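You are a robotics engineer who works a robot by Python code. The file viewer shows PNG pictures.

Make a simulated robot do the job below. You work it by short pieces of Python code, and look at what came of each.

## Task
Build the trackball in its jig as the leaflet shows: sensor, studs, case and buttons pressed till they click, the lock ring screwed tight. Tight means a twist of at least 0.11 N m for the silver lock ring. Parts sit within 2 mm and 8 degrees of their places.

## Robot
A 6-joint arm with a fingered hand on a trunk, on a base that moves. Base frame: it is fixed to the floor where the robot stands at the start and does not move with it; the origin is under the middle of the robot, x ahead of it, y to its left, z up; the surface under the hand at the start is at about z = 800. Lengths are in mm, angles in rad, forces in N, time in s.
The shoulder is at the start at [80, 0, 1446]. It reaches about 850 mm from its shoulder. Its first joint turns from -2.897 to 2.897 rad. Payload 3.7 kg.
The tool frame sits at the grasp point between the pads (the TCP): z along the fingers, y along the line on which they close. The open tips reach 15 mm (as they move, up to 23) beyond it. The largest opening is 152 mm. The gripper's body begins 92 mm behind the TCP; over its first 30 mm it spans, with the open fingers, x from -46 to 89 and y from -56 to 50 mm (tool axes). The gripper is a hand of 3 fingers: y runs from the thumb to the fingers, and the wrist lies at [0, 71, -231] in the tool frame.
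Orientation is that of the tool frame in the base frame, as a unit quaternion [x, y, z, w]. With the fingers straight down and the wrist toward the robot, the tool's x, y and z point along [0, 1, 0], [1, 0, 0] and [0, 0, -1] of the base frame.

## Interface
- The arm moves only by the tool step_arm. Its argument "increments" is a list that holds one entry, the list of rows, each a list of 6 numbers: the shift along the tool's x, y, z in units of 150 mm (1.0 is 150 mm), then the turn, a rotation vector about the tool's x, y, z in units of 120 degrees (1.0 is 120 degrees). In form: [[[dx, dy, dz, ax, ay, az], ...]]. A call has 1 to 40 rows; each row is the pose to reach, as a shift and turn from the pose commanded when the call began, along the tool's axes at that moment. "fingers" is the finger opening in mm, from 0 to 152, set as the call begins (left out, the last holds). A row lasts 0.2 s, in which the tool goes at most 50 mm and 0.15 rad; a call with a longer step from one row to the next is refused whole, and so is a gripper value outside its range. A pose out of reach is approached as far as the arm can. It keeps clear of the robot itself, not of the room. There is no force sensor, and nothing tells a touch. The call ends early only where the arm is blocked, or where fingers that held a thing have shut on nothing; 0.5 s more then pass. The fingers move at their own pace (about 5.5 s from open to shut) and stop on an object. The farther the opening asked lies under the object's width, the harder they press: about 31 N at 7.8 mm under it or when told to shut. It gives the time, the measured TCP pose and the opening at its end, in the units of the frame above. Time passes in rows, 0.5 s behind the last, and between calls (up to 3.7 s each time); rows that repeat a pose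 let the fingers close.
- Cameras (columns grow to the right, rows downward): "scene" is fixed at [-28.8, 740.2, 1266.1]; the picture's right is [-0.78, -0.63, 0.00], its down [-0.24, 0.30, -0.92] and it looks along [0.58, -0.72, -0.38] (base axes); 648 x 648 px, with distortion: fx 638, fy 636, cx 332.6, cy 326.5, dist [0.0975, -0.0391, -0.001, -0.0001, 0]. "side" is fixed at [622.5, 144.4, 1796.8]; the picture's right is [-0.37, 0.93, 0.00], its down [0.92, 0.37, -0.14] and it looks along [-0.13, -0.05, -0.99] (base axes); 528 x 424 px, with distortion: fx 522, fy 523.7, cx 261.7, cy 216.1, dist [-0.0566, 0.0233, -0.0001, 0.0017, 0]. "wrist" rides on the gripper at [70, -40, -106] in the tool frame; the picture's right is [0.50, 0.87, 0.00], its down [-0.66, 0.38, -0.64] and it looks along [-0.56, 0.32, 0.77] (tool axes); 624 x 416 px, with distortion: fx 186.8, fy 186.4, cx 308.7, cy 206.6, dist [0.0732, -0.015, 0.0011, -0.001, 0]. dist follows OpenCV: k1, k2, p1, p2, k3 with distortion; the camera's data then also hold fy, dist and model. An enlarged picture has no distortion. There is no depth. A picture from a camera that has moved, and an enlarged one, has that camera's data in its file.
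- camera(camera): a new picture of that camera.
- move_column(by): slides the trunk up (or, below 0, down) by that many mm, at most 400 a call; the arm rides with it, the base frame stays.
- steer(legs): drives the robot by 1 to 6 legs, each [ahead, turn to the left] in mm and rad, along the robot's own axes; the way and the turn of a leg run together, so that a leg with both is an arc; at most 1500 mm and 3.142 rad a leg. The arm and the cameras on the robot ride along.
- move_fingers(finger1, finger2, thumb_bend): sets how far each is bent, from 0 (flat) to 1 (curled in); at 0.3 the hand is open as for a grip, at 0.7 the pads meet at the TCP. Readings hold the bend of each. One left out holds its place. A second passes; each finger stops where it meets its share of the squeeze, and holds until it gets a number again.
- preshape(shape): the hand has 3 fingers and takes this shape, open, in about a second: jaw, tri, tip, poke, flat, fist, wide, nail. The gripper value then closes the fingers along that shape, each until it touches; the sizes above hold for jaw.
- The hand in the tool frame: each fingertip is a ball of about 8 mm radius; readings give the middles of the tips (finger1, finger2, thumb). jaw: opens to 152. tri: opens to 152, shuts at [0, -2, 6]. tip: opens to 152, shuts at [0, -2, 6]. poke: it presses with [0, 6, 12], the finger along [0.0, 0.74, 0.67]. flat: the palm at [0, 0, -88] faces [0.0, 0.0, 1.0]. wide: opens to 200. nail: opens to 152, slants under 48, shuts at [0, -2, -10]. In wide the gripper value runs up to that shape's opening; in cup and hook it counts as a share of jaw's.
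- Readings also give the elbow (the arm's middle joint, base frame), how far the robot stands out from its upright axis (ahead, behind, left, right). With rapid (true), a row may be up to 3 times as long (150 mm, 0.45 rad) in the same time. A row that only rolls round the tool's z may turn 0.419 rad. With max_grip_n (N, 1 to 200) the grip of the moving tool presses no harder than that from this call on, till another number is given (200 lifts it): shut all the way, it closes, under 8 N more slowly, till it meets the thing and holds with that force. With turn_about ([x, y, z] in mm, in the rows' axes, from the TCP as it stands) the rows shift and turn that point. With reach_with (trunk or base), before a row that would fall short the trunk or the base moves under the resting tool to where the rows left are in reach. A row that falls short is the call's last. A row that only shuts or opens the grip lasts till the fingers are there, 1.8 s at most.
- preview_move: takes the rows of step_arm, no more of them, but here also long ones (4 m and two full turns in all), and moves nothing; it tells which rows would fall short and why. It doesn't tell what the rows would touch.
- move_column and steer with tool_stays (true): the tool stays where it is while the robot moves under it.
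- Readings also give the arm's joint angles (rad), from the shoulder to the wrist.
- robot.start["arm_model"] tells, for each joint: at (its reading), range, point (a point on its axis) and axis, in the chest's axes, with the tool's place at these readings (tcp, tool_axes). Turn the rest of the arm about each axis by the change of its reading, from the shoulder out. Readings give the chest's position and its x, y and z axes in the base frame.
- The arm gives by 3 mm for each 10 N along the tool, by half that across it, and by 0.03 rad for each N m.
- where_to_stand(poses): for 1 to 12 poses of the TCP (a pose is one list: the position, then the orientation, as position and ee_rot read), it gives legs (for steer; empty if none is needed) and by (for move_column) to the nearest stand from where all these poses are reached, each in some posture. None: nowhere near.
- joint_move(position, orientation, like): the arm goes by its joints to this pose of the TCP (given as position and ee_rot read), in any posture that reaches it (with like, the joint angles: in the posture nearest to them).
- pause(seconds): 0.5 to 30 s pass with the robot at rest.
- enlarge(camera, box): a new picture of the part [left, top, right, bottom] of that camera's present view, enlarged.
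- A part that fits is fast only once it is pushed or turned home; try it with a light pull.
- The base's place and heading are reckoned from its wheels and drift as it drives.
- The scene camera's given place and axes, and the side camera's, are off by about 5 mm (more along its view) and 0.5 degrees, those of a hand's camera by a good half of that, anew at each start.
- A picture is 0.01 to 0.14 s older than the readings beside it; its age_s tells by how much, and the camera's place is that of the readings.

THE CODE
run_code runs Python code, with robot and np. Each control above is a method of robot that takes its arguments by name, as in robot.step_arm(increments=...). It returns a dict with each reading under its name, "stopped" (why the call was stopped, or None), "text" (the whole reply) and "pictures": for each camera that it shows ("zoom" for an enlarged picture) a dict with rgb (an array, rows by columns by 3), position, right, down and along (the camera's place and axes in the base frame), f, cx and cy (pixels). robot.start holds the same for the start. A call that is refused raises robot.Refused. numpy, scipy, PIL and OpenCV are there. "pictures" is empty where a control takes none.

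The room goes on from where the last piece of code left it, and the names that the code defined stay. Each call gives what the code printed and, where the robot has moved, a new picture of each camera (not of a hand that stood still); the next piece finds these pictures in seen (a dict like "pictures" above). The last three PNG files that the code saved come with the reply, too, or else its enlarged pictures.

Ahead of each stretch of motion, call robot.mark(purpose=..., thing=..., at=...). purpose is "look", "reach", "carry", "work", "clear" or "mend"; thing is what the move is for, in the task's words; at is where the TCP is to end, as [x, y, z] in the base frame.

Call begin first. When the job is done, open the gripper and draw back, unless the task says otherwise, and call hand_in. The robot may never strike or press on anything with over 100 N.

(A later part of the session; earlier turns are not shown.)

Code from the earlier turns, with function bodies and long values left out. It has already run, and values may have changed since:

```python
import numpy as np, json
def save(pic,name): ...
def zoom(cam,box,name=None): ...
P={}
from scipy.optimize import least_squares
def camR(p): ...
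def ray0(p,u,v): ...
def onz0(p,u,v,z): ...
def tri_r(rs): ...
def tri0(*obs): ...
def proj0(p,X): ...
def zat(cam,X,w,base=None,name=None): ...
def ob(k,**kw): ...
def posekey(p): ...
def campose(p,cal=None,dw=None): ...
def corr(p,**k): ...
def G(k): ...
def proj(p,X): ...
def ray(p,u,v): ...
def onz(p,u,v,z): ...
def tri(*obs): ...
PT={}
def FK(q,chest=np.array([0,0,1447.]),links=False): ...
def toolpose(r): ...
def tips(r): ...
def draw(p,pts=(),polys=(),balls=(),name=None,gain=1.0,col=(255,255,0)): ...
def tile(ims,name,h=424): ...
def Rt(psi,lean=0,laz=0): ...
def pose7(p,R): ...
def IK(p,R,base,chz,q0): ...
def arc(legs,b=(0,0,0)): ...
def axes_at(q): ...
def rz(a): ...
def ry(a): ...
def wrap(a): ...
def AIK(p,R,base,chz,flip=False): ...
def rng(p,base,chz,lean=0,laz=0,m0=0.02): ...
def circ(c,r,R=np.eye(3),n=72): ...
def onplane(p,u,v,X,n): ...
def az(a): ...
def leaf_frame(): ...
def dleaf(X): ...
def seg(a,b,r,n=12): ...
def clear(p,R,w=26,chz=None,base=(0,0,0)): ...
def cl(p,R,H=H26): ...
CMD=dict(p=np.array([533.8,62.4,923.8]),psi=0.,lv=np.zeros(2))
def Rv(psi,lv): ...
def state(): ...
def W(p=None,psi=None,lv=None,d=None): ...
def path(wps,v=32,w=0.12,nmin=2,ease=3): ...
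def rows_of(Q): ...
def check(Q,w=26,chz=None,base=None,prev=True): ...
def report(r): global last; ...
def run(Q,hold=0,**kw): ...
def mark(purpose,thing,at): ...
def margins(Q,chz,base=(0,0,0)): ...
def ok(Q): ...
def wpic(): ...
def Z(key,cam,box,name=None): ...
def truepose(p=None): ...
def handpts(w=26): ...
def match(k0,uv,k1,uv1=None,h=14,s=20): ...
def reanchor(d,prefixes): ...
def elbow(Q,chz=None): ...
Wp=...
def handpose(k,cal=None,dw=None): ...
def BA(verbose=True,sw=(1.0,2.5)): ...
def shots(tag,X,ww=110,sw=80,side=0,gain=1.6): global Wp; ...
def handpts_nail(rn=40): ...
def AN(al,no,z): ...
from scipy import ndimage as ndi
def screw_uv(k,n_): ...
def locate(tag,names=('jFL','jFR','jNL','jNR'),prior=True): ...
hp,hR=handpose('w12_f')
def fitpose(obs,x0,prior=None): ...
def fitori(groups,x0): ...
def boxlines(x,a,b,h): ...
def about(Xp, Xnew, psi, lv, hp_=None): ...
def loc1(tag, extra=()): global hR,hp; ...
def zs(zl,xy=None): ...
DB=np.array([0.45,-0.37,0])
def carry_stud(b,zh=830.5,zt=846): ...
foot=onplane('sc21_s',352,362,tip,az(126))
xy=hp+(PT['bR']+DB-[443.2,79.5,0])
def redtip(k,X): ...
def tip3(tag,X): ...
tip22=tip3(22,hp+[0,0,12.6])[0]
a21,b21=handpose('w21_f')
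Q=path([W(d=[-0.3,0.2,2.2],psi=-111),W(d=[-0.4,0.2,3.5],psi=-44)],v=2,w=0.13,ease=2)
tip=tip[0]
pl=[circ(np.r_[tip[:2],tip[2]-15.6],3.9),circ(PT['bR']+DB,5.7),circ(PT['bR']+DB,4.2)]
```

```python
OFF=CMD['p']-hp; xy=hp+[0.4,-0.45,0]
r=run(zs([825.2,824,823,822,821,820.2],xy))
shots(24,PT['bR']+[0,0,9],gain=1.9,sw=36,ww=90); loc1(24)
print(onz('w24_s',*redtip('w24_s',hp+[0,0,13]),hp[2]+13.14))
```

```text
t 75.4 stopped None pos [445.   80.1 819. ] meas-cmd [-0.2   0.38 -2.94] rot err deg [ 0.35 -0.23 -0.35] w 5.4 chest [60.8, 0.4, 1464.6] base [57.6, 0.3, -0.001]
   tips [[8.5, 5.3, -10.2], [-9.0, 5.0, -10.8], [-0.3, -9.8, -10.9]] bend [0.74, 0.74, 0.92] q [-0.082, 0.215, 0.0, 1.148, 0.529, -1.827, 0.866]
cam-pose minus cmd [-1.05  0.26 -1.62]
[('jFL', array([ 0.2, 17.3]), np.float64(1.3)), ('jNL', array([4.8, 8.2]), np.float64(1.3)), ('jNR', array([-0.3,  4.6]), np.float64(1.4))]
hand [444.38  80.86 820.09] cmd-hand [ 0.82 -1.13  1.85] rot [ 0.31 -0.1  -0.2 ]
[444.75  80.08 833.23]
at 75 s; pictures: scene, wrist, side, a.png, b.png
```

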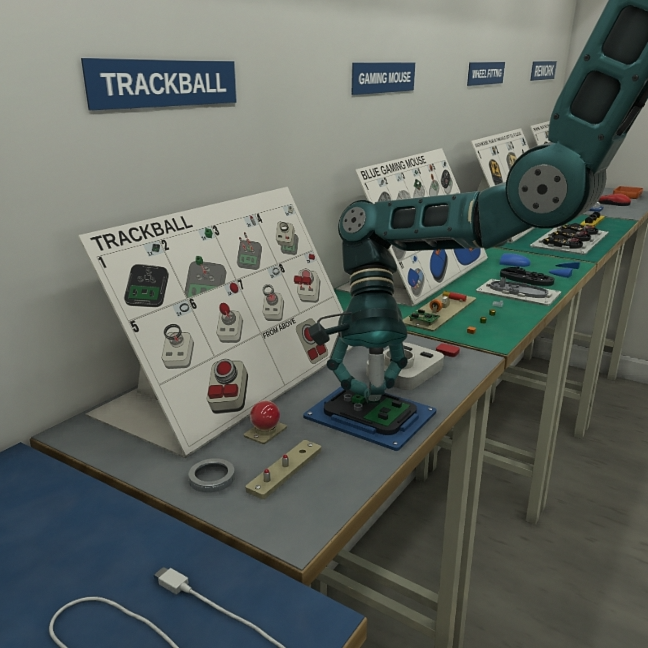

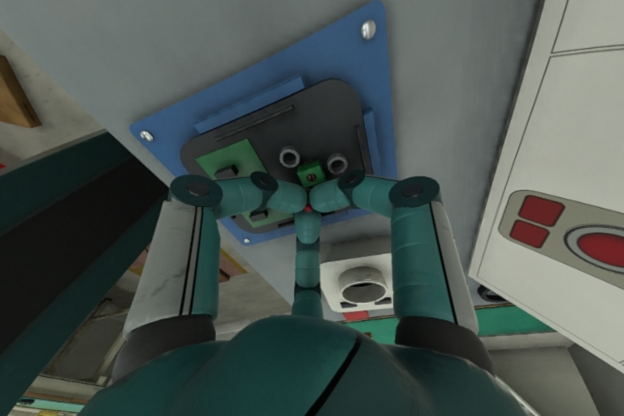

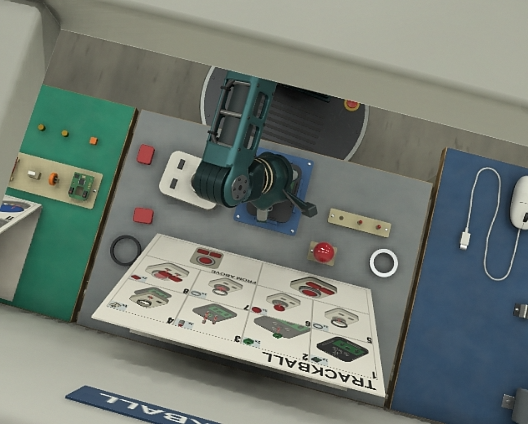

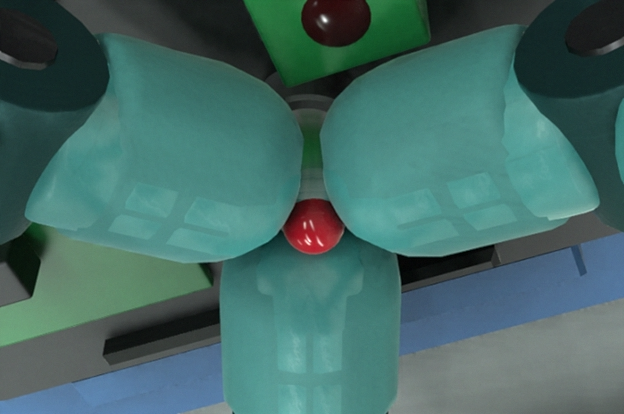

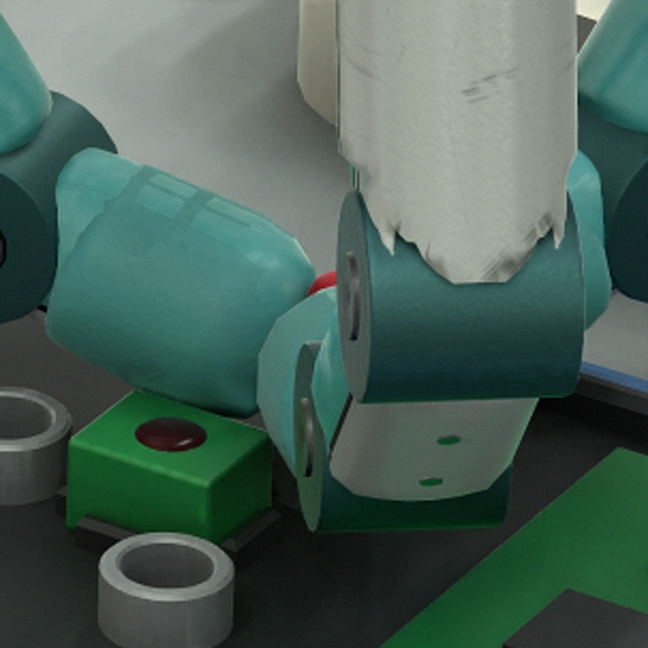

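```python
OFF=CMD['p']-hp; xy=np.array([444.65,80.1]); mark('work','stud',np.r_[xy,826])
r=run(np.vstack([zs([820.1,820.1,821]),zs([824,828,831.5,833],xy)]),fingers=15,max_grip_n=20)
shots(25,PT['bR']+[0,0,9],gain=1.9,sw=36,ww=90); loc1(25)
```

```text
t 77.9 stopped None pos [445.1  77.6 832.9] meas-cmd [-0.37 -1.37 -1.95] rot err deg [ 0.35 -0.23 -0.35] w 14.7 chest [60.8, 0.4, 1464.6] base [57.6, 0.3, -0.001]
   tips [[13.4, 7.6, -10.6], [-13.5, 8.7, -10.3], [0.1, -15.7, -9.6]] bend [0.72, 0.72, 0.58] q [-0.079, 0.201, 0.0, 1.222, 0.536, -1.88, 0.892]
cam-pose minus cmd [ 0.06 -0.39 -2.05]
[('jFL', array([11.6,  8.5]), np.float64(1.31)), ('jNL', array([18.1,  1.7]), np.float64(1.29)), ('jNR', array([ 7.8, -2. ]), np.float64(1.4))]
hand [444.6   79.29 833.57] cmd-hand [ 0.87 -0.32  1.28] rot [ 0.35 -0.14 -0.18]
at 78 s; pictures: scene, wrist, side, a.png, b.png
```

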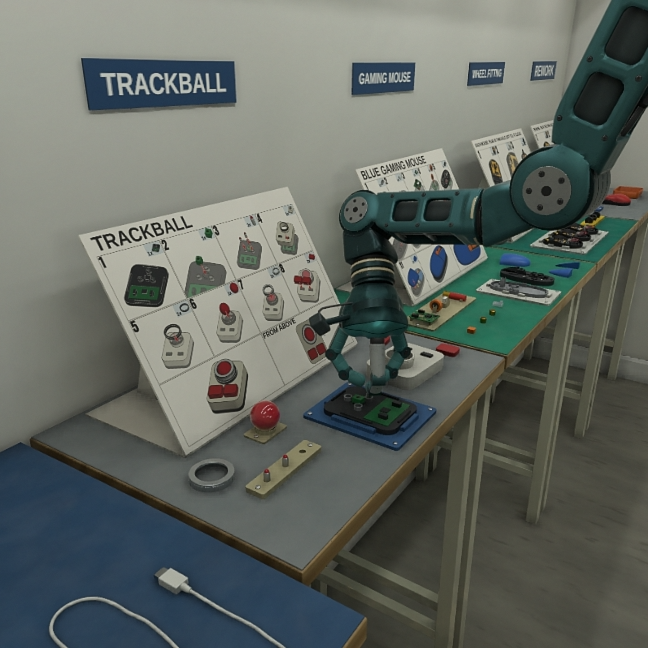

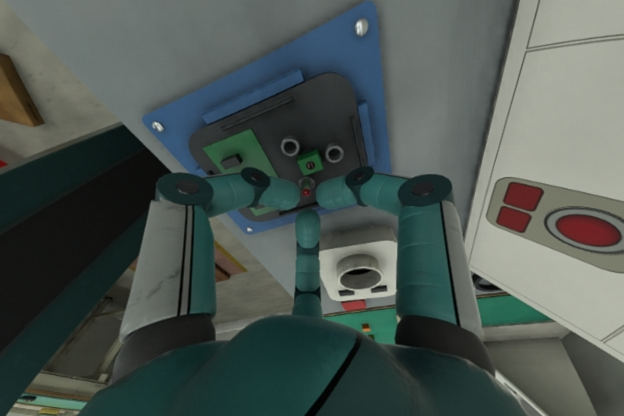

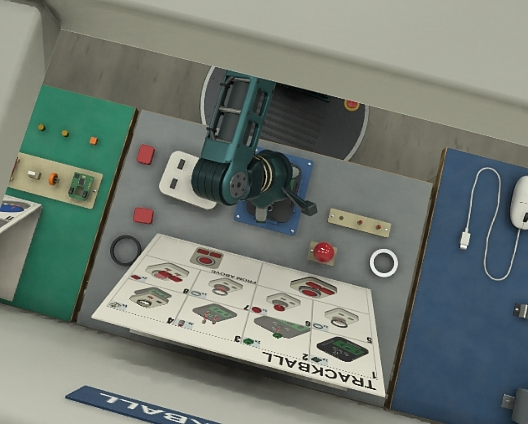

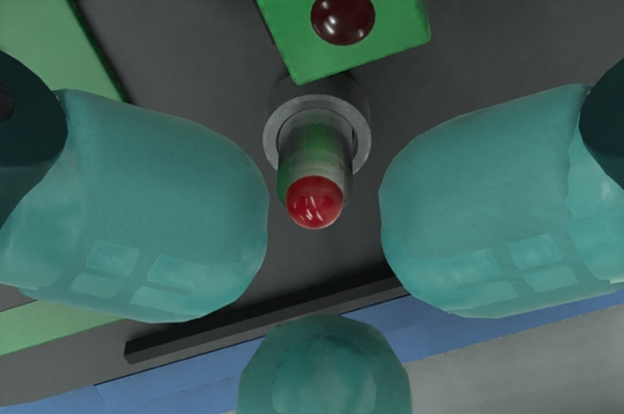

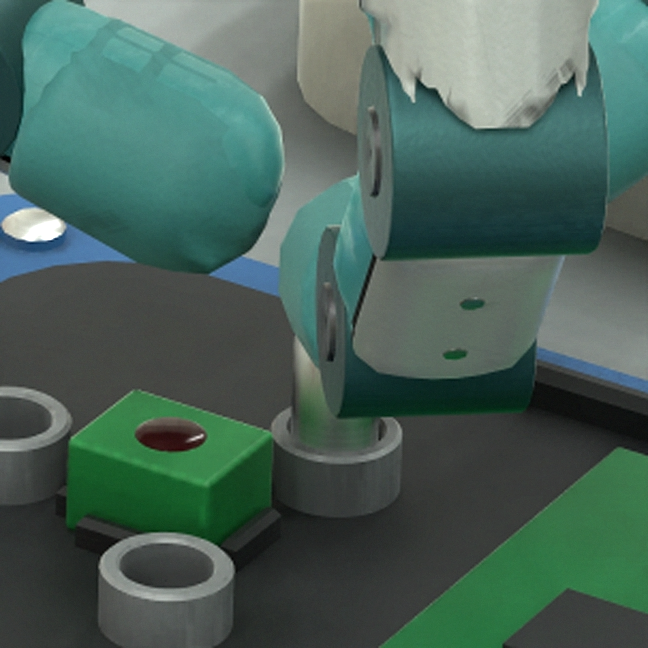

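```python
def base_shift(tag):
    # base's shift in the jig from the left boss in the scene picture
    k=f'sc{tag}_b'; Z(k,'scene',[335,383,380,418]); u,sc=match('sc_seat',(412,574),k,h=25,s=25)
    return onz(k,*u,815.9)-onz('sc_seat',412,574,815.9),sc
print(base_shift(25)); bR=onz('sc25_s',337,429,820.17); print(bR,onz('w25_s',316,142,820.17))
def tip_h(k,b):
    o,d=ray(k,*redtip(k,np.r_[b[:2],832])); h=d[:2]/np.linalg.norm(d[:2]); return o+d*((b[:2]-o[:2])@h)/(d[:2]@h)
print('tip',tip_h('w25_s',bR))
OFF=CMD['p']-hp; OFF[1]=-0.75
r=run(zs([833.3,833,832,830.5,829,827.5,826,824.5,823,821.8,821],bR),fingers=0,max_grip_n=25)
shots(26,PT['bR']+[0,0,9],gain=1.9,sw=36,ww=90); loc1(26)
```

```text
(array([0.34, 0.45, 0.  ]), np.float32(0.89894664))
[444.16  80.26 820.17] [444.09  80.41 820.17]
tip [443.9   80.33 831.36]
t 80.7 stopped None pos [444.8  81.3 828. ] meas-cmd [-0.23  1.79  5.72] rot err deg [ 0.54 -0.39 -0.2 ] w 0.0 chest [57.4, -0.3, 1465.5] base [57.6, 0.3, -0.001]
   tips [[6.1, 4.6, -10.4], [-6.4, 3.7, -10.3], [0.6, -7.1, -10.7]] bend [0.75, 0.76, 0.89] q [-0.082, 0.211, 0.0, 1.185, 0.536, -1.854, 0.88]
cam-pose minus cmd [0.19 1.06 7.98]
[('jFL', array([11.2, 17.9]), np.float64(1.33)), ('jNL', array([ 7.9, 14.6]), np.float64(1.31)), ('jNR', array([ 4.3, 10.1]), np.float64(1.41))]
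hand [444.7   81.87 829.09] cmd-hand [ 0.33 -2.37 -6.81] rot [ 0.52 -0.41 -0.07]
at 81 s; pictures: scene, wrist, side, a.png, b.png
```

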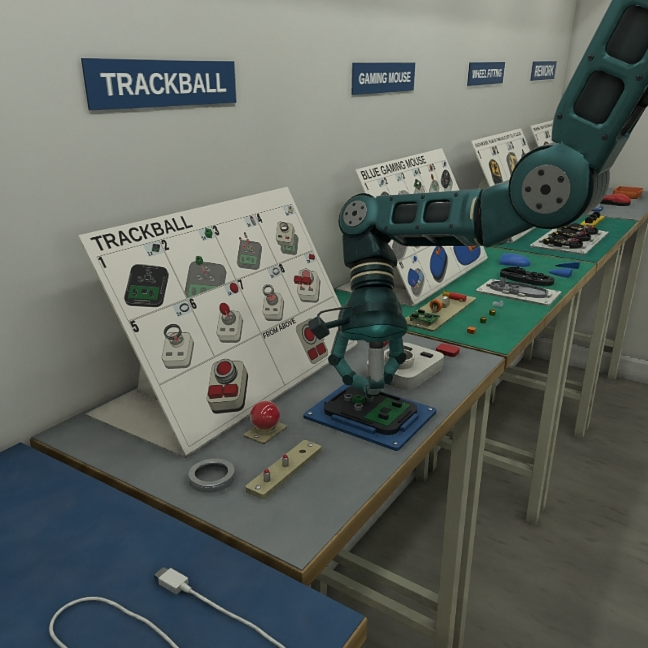

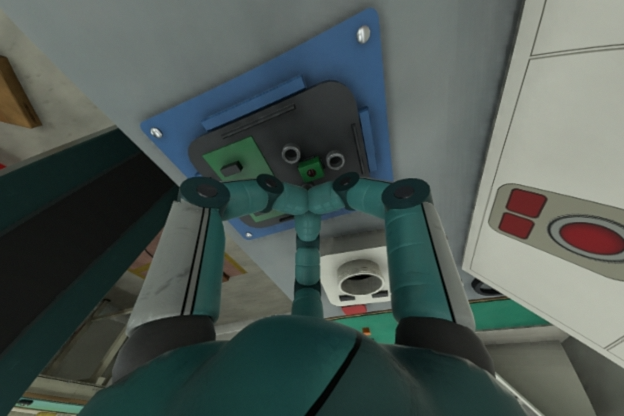

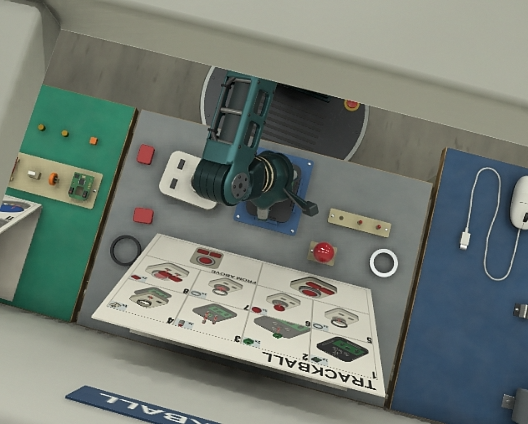

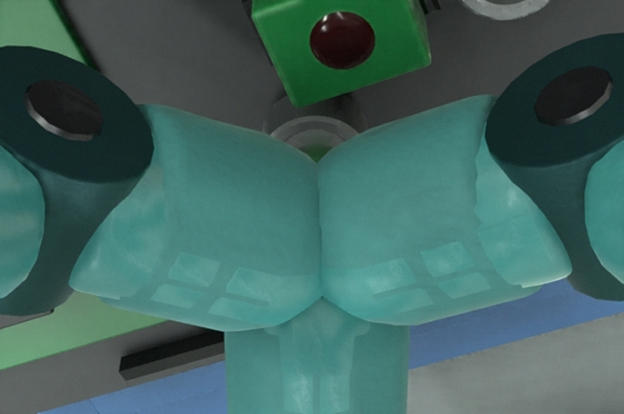

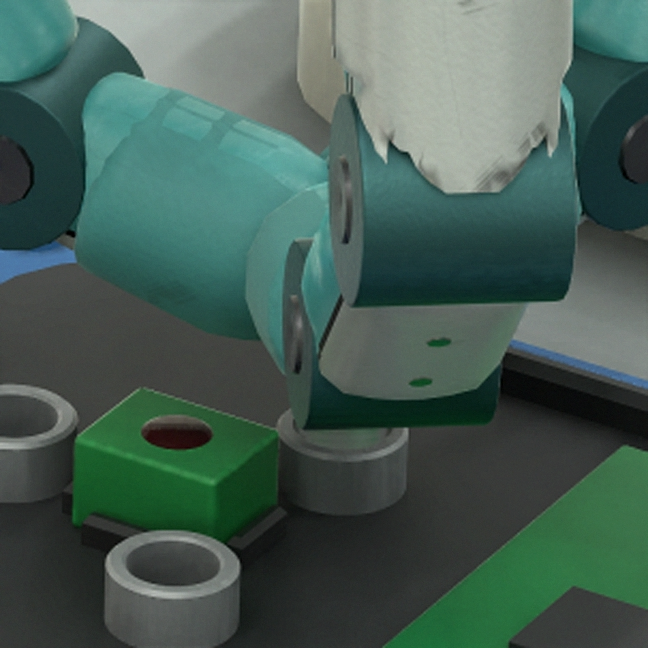

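```python
bR=onz('sc26_s',343,426,820.17); mark('work','stud',np.r_[bR[:2],820])
r=run(zs([826,830,830,828,824.5,821.5,820],bR),fingers=15)
shots(27,PT['bR']+[0,0,9],gain=1.9,sw=36,ww=90); loc1(27)
```

```text
t 82.6 stopped None pos [444.3  78.3 819.6] meas-cmd [-0.65 -0.39 -1.68] rot err deg [ 0.35 -0.23 -0.2 ] w 13.6 chest [59.4, -0.3, 1464.4] base [57.6, 0.3, -0.001]
   tips [[13.3, 8.5, -9.2], [-13.3, 8.6, -9.6], [0.5, -15.0, -9.9]] bend [0.72, 0.72, 0.58] q [-0.079, 0.215, 0.0, 1.147, 0.527, -1.829, 0.862]
cam-pose minus cmd [-0.2  -0.4  -0.66]
[('jFL', array([ 5.3, 21.1]), np.float64(1.3)), ('jNL', array([ 8.2, 11.2]), np.float64(1.3)), ('jNR', array([2. , 6.5]), np.float64(1.4))]
hand [444.66  79.45 820.19] cmd-hand [ 0.29 -0.76  1.09] rot [ 0.33 -0.05 -0.2 ]
at 83 s; pictures: scene, wrist, side, a.png, b.png
```

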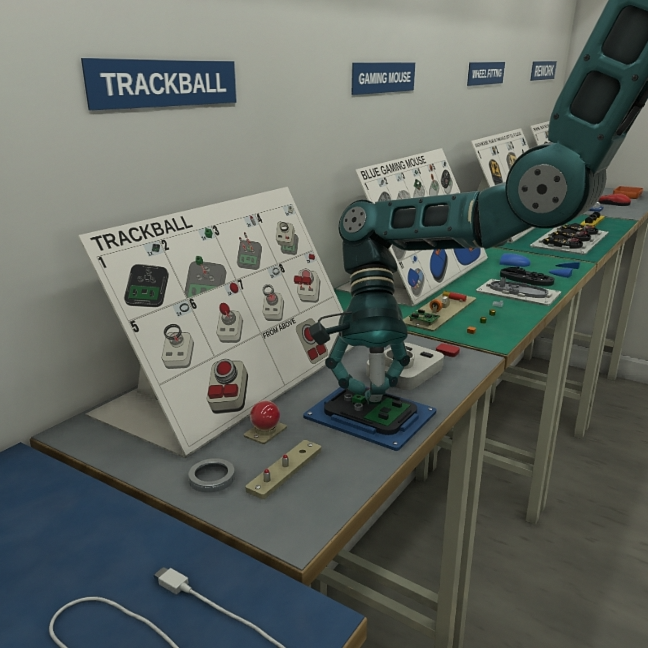

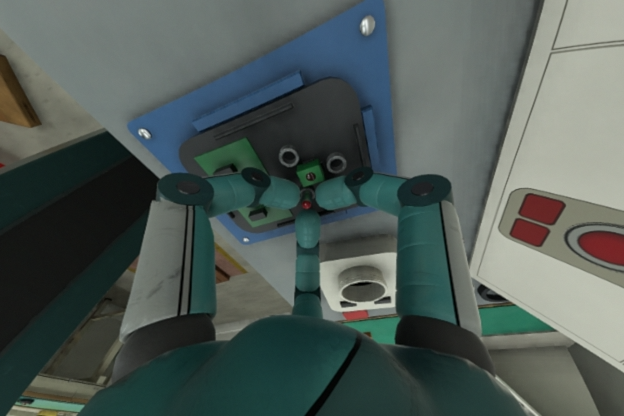

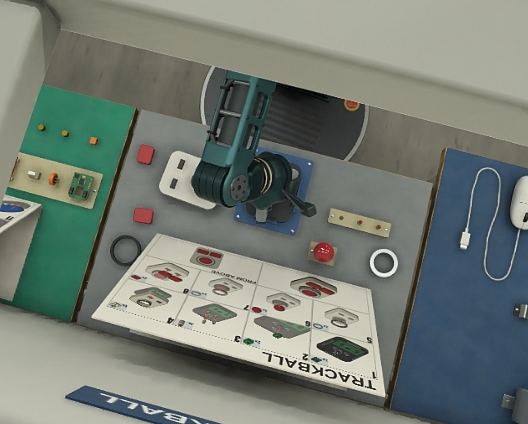

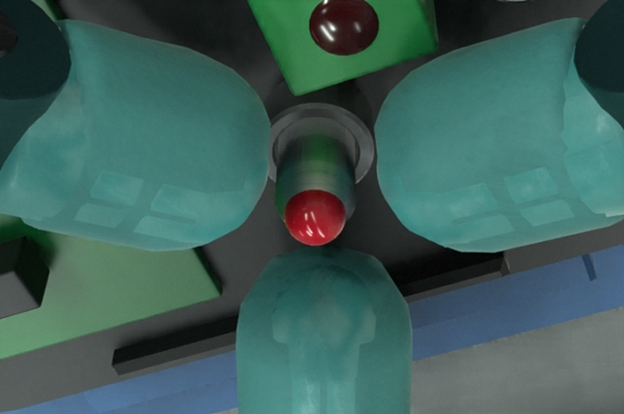

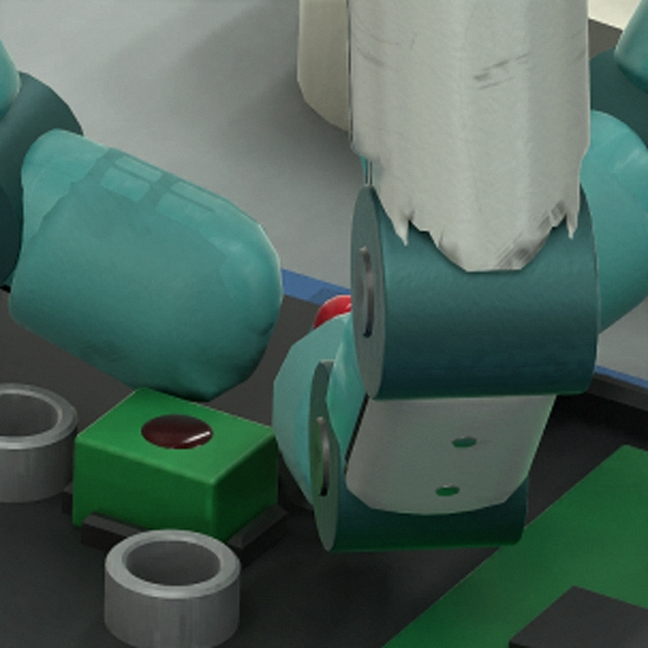

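```python
print('tip',tri(('w27_s',*redtip('w27_s',np.r_[bR[:2],831])),('sc27_s',343,325)),'boss',onz('w27_s',321,153,820.17))
def pulltest(tag,dz=2.8,grip=2,box=[335,383,380,418],uv=(412,574)):
    global OFF
    s0=state(); run(np.array([s0]),fingers=0,max_grip_n=grip); Z(f'sc{tag}_p0','scene',box)
    run(np.array([s0+[0,0,dz*t,0,0,0] for t in (0.33,0.67,1)])); Z(f'sc{tag}_p1','scene',box)
    print('base moved px',match(f'sc{tag}_p0',uv,f'sc{tag}_p1',h=28,s=30)[0]-uv,match(f'sc{tag}_p0',(90,500),f'sc{tag}_p1',h=28,s=30)[0]-(90,500))
    tile([draw(f'sc{tag}_p0',gain=2),draw(f'sc{tag}_p1',gain=2)],'a.png',648)
pulltest(28)
```

```text
tip (array([444.11,  79.79, 830.91]), array([0.2, 0.2])) boss [444.52  79.36 820.17]
t 83.6 stopped None pos [443.8  78.3 819.4] meas-cmd [-1.15 -0.39 -1.88] rot err deg [ 0.35 -0.23 -0.2 ] w 4.7 chest [59.7, -0.1, 1464.4] base [57.6, 0.3, -0.001]
   tips [[9.6, 5.2, -10.6], [-7.5, 4.9, -9.5], [-0.2, -11.2, -9.9]] bend [0.74, 0.74, 0.61] q [-0.079, 0.213, 0.0, 1.15, 0.527, -1.829, 0.862]
t 84.7 stopped None pos [444.4  78.5 821.3] meas-cmd [-0.55 -0.19 -2.78] rot err deg [ 0.2  -0.17 -0.2 ] w 4.6 chest [59.5, -0.3, 1464.4] base [57.6, 0.3, -0.001]
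   tips [[9.6, 5.2, -10.6], [-7.5, 4.9, -9.5], [-0.3, -9.4, -10.5]] bend [0.74, 0.75, 0.61] q [-0.077, 0.211, 0.0, 1.161, 0.529, -1.838, 0.866]
base moved px [1.   0.27] [0.85 0.18]
at 85 s; pictures: scene, wrist, side, a.png
```

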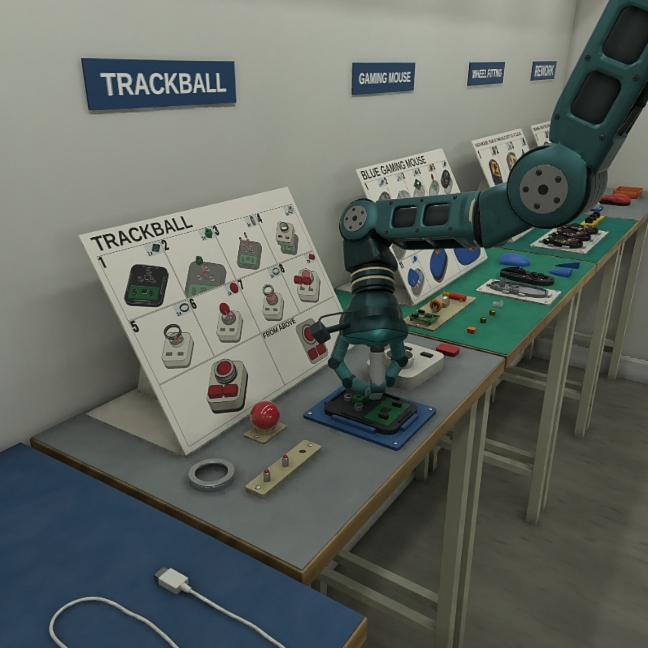

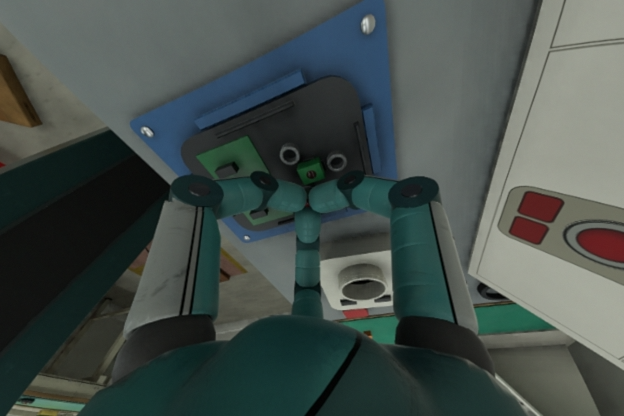

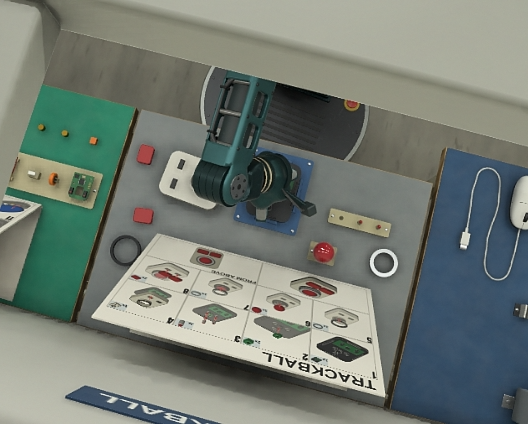

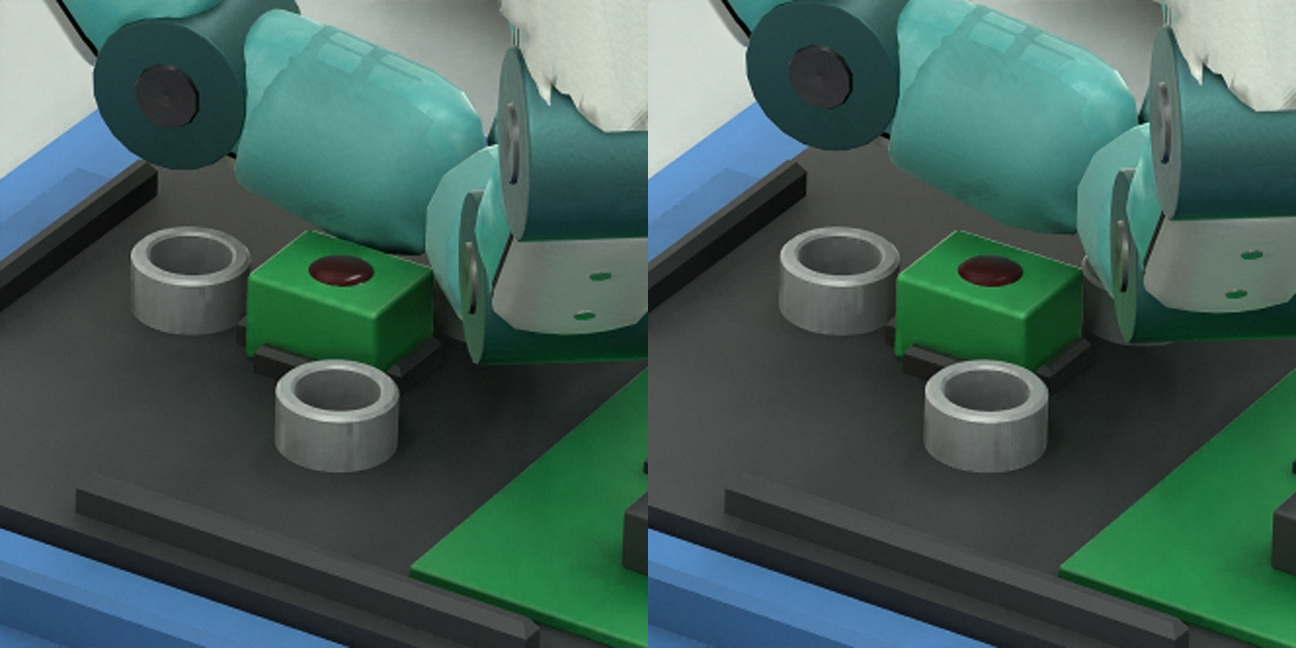

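```python
shots(29,PT['bR']+[0,0,9],gain=1.9,sw=36,ww=60); loc1(29)
draw('w29_s',[np.r_[bR[:2],830.9],np.r_[bR[:2],833.2]],balls=[(np.r_[bR[:2],830.9],2.7)],name='c.png',gain=2);
```

```text
cam-pose minus cmd [ 0.13 -0.49 -1.25]
[('jFL', array([17.5, 10.9]), np.float64(1.33)), ('jNL', array([13.9,  8.8]), np.float64(1.3)), ('jNR', array([7.5, 6.1]), np.float64(1.4))]
hand [444.02  79.15 822.19] cmd-hand [ 0.94 -0.46  1.89] rot [ 0.3  -0.12 -0.17]
at 85 s; pictures: a.png, b.png, c.png
```

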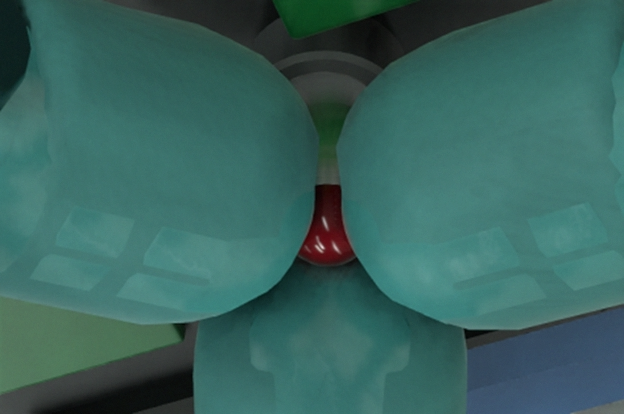

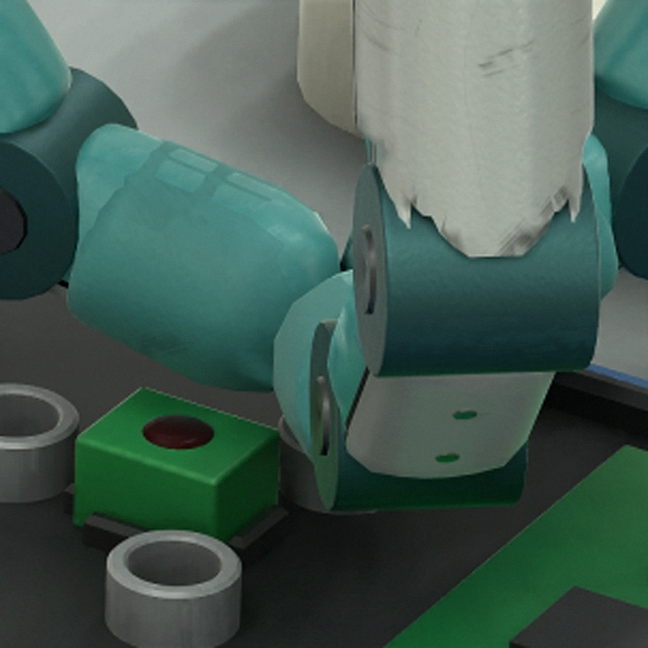

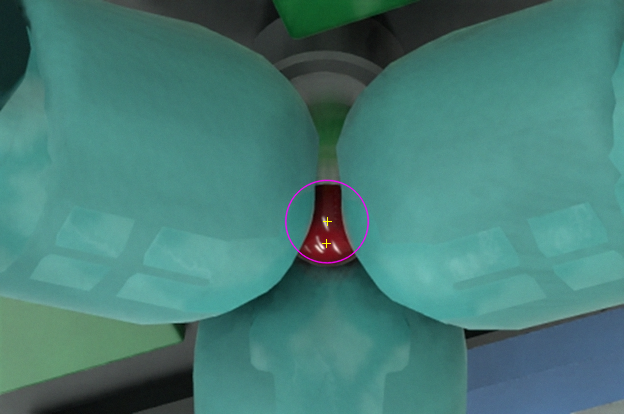

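```python
def fitcircle3(k,X,r,ang=None,pol=0,span=0.8,fit_r=False,verbose=False):
    # fit the xy of a level circle (z known) to edges; pol=+1: brighter outside, -1: brighter inside
    p=G(k); g=ndi.gaussian_filter(p['rgb'].astype(float).mean(2),0.8); X=np.array(X,float)
    ang=np.arange(0,360,6) if ang is None else np.array(ang); t=np.linspace(-span,span,41); pts=[]
    for a_ in ang:
        L=X+np.outer(r+t,az(a_)); uv=proj(p,L)
        if uv.min()<1 or uv[:,0].max()>g.shape[1]-2 or uv[:,1].max()>g.shape[0]-2: continue
        d=np.gradient(ndi.map_coordinates(g,[uv[:,1],uv[:,0]],order=1)); d=np.abs(d) if pol==0 else pol*d
        i=d.argmax(); w=np.clip(d-0.6*d[i],0,None)*(np.abs(np.arange(41)-i)<6); 
        if w.sum()>0: pts.append((w@L)/w.sum())
    pts=np.array(pts); f=lambda c:np.linalg.norm(pts[:,:2]-c[:2],axis=1)-(c[2] if fit_r else r)
    s=least_squares(f,np.r_[X[:2],r],loss='cauchy',f_scale=0.1)
    if verbose: print('med res',np.median(np.abs(s.fun)).round(3),len(pts))
    return (np.r_[s.x[:2],X[2]],s.x[2]) if fit_r else np.r_[s.x[:2],X[2]]
for k,b0 in (('w25_s',[444.09,80.41,820.17]),('w27_s',[444.52,79.36,820.17])):
    b=fitcircle3(k,b0,5.55,np.arange(76-80,76+81,5),-1,verbose=True); print(k,b,redtip(k,np.r_[b[:2],831]),tip_h(k,b))
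```

```text
med res 0.092 33
w25_s [444.29  81.04 820.17] [313.29 201.77] [444.12  81.09 832.46]
med res 0.061 33
w27_s [444.53  80.03 820.17] [314.27 218.08] [444.16  80.13 831.6 ]
at 85 s; pictures: none, as the robot has not moved
```

```python
OFF=np.array([0.5,-0.7,1.3]); r=run(zs([821.5,820,818.8,818.2],bR),fingers=13,max_grip_n=20); P['w30_f']=wpic(); loc1(30)
pulltest(31,dz=3.8,grip=4); Wp=P['w31_f']=wpic(); loc1(31); P['w31_s']=zat('wrist',PT['bR']+[0,0,9],60,Wp)
draw('w31_s',[np.r_[bR[:2],830.9],np.r_[bR[:2],833.2]],balls=[(np.r_[bR[:2],830.9],2.7)],name='c.png',gain=2);
```

```text
t 86.0 stopped None pos [444.2  77.9 816.7] meas-cmd [-0.39 -0.84 -2.8 ] rot err deg [ 0.35 -0.23 -0.2 ] w 13.4 chest [59.4, -0.5, 1464.4] base [57.6, 0.3, -0.001]
   tips [[12.3, 7.5, -9.6], [-11.1, 6.6, -10.6], [0.4, -14.9, -10.1]] bend [0.73, 0.73, 0.59] q [-0.079, 0.216, 0.0, 1.136, 0.525, -1.819, 0.857]
[('jFL', array([ 2.6, 20.9]), np.float64(1.29)), ('jNL', array([10.1,  8.5]), np.float64(1.29)), ('jNR', array([1.9, 3.7]), np.float64(1.41))]
hand [443.78  79.53 817.38] cmd-hand [ 0.81 -0.79  2.12] rot [ 0.31 -0.07 -0.22]
t 87.0 stopped None pos [443.8  78.2 816.8] meas-cmd [-0.79 -0.54 -2.7 ] rot err deg [ 0.2  -0.17 -0.2 ] w 5.1 chest [59.3, -0.2, 1464.4] base [57.6, 0.3, -0.001]
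   tips [[9.8, 5.7, -10.6], [-8.8, 4.8, -10.3], [-0.1, -9.8, -10.3]] bend [0.74, 0.74, 0.61] q [-0.079, 0.215, 0.0, 1.136, 0.527, -1.82, 0.857]
t 87.9 stopped None pos [443.2  78.5 821.2] meas-cmd [-1.39 -0.24 -2.1 ] rot err deg [ 0.35 -0.23 -0.2 ] w 5.0 chest [59.3, -0.4, 1464.4] base [57.6, 0.3, -0.001]
   tips [[9.0, 5.6, -10.1], [-8.8, 4.8, -10.3], [-0.1, -9.8, -10.3]] bend [0.74, 0.74, 0.61] q [-0.079, 0.211, 0.0, 1.157, 0.527, -1.833, 0.864]
base moved px [-0.06  0.03] [0.01 0.02]
[('jFL', array([ 8.6, 19.6]), np.float64(1.33)), ('jNL', array([ 2.6, 15.7]), np.float64(1.31)), ('jNR', array([ 1.3, 11.4]), np.float64(1.41))]
hand [444.03  79.46 821.19] cmd-hand [ 0.56 -0.72  2.11] rot [ 0.37 -0.17 -0.18]
at 88 s; pictures: scene, wrist, side, a.png, c.png
```

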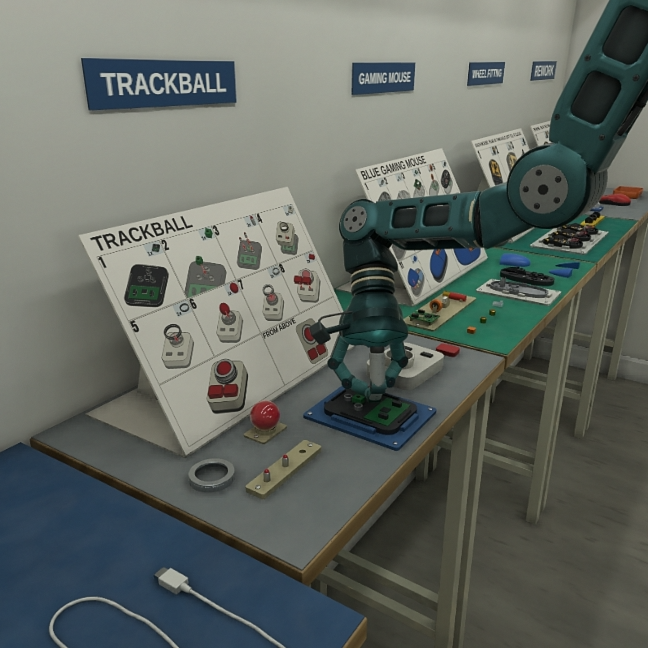

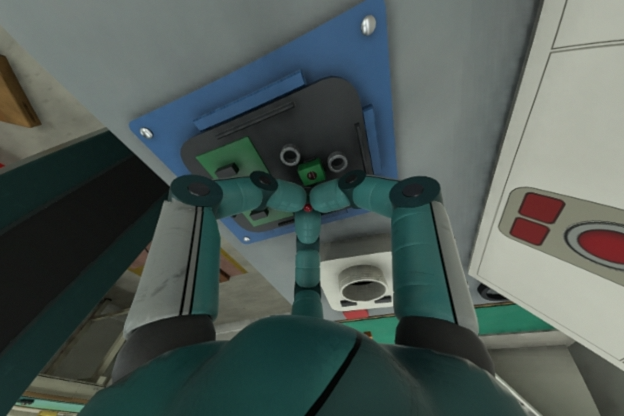

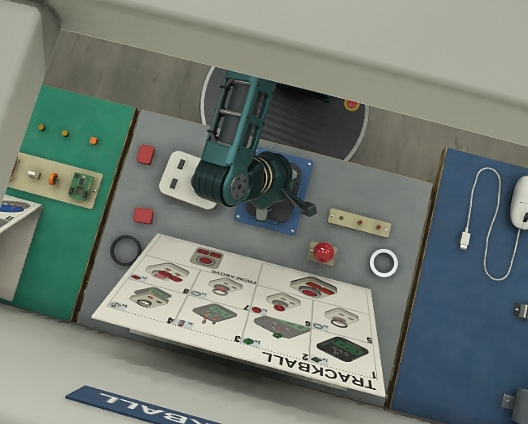

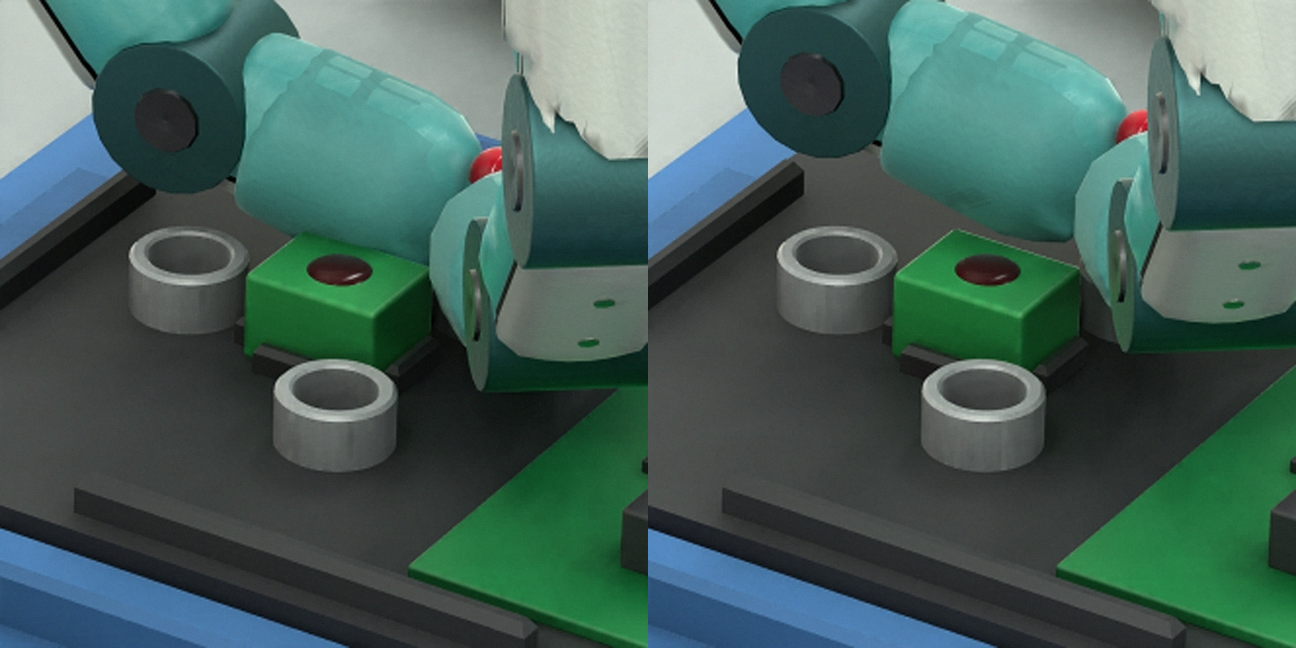

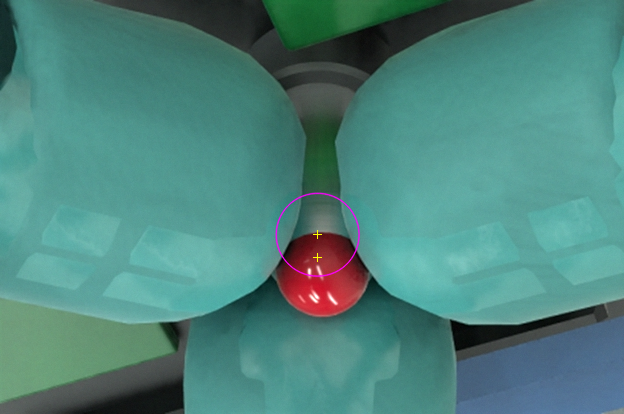

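```python
print('tip at p0',onplane('sc31_p0',497,173,bR,az(126)))
OFF=CMD['p']-hp; xy=hp.copy(); mark('mend','stud',np.r_[xy[:2],819])
r=run(zs([822.5,824.5,826.5,827.5,827,825.5,824,822.7,821.5,820.3,819.5]))
shots(32,PT['bR']+[0,0,9],gain=1.9,sw=36,ww=90); loc1(32)
```

```text
tip at p0 [443.99  79.37 830.61]
t 90.5 stopped None pos [443.6  79.3 820.1] meas-cmd [-0.99  0.56 -1.51] rot err deg [ 0.35 -0.23 -0.2 ] w 5.0 chest [59.4, -0.3, 1464.4] base [57.6, 0.3, -0.001]
   tips [[9.0, 5.6, -10.1], [-8.8, 4.8, -10.3], [-0.1, -9.8, -10.3]] bend [0.74, 0.74, 0.61] q [-0.079, 0.211, 0.0, 1.152, 0.527, -1.829, 0.86]
cam-pose minus cmd [-2.02  0.73 -2.61]
[('jFL', array([-14.4,   0.4]), np.float64(1.31)), ('jNL', array([-2.9, -2.1]), np.float64(1.3)), ('jNR', array([-4.8, -2.9]), np.float64(1.41))]
hand [443.43  79.28 819.71] cmd-hand [ 1.16 -0.54  1.9 ] rot [ 0.28 -0.13 -0.16]
at 90 s; pictures: scene, wrist, side, a.png, b.png
```

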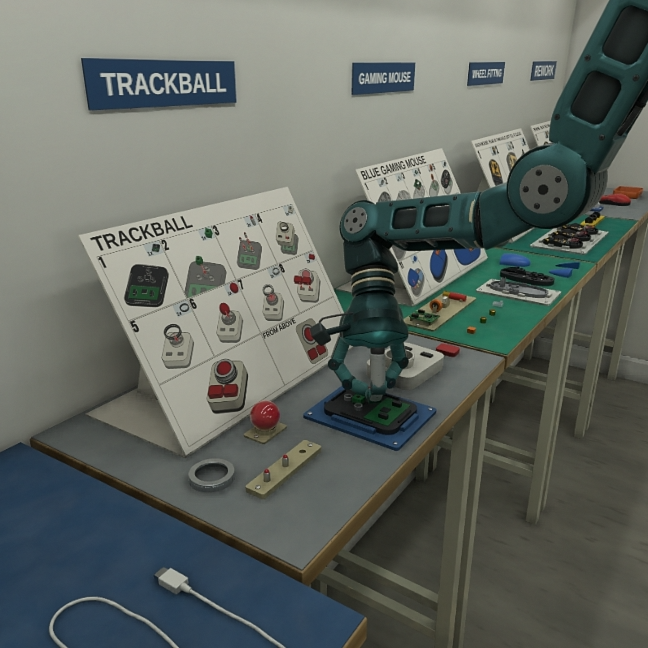

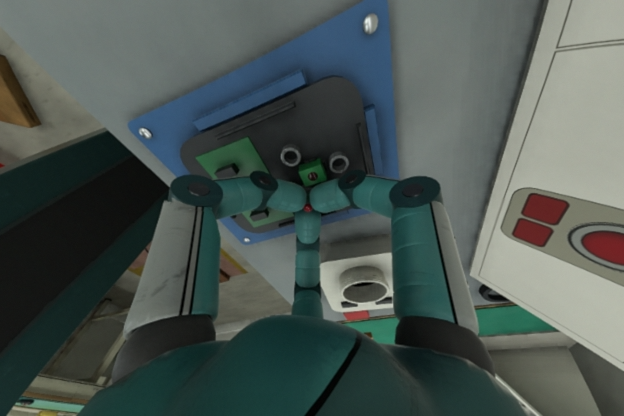

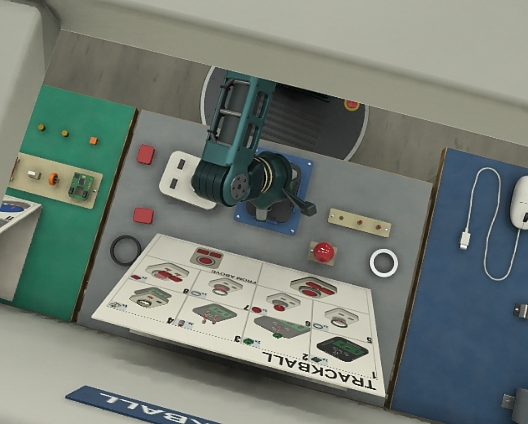

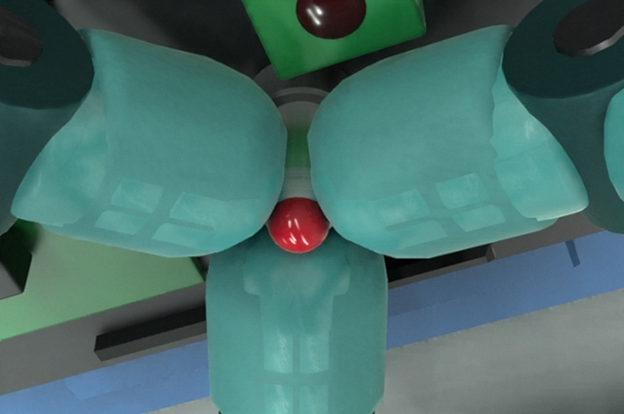

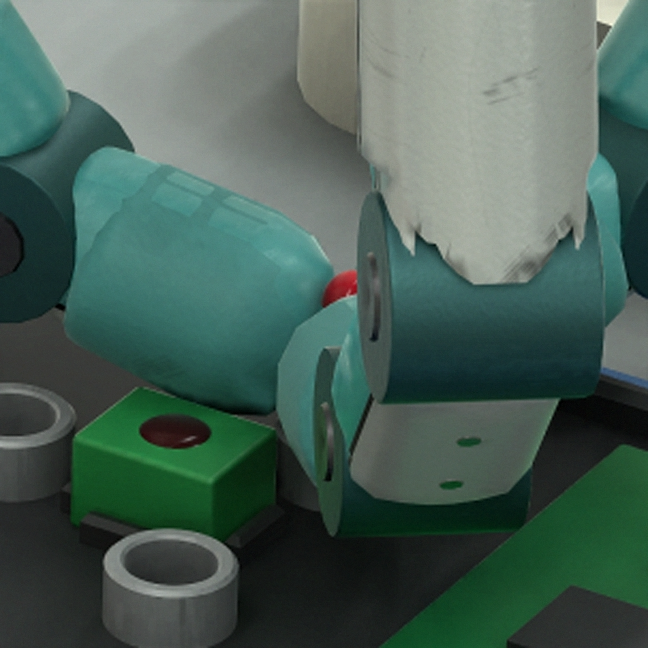

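```python
OFF=CMD['p']-hp; bR=PT['bR']+DB; r=run(zs([819.6,819.5],bR),fingers=13,max_grip_n=20)
shots(33,PT['bR']+[0,0,9],gain=1.9,sw=36,ww=90); loc1(33)
```

```text
t 91.6 stopped None pos [443.4  79.5 818.5] meas-cmd [-1.99  0.41 -2.9 ] rot err deg [ 0.35 -0.23 -0.2 ] w 12.4 chest [59.4, -0.4, 1464.4] base [57.6, 0.3, -0.001]
   tips [[13.0, 7.0, -10.0], [-11.7, 7.6, -10.3], [-0.4, -15.6, -9.8]] bend [0.72, 0.72, 0.59] q [-0.08, 0.215, 0.0, 1.145, 0.527, -1.826, 0.862]
cam-pose minus cmd [-1.38 -0.33 -1.07]
[('jFL', array([-2. , 21.7]), np.float64(1.31)), ('jNL', array([ 3. , 16.2]), np.float64(1.29)), ('jNR', array([0.5, 9. ]), np.float64(1.4))]
hand [444.31  79.98 819.6 ] cmd-hand [ 1.08 -0.89  1.81] rot [ 0.38 -0.11 -0.17]
at 92 s; pictures: scene, wrist, side, a.png, b.png
```

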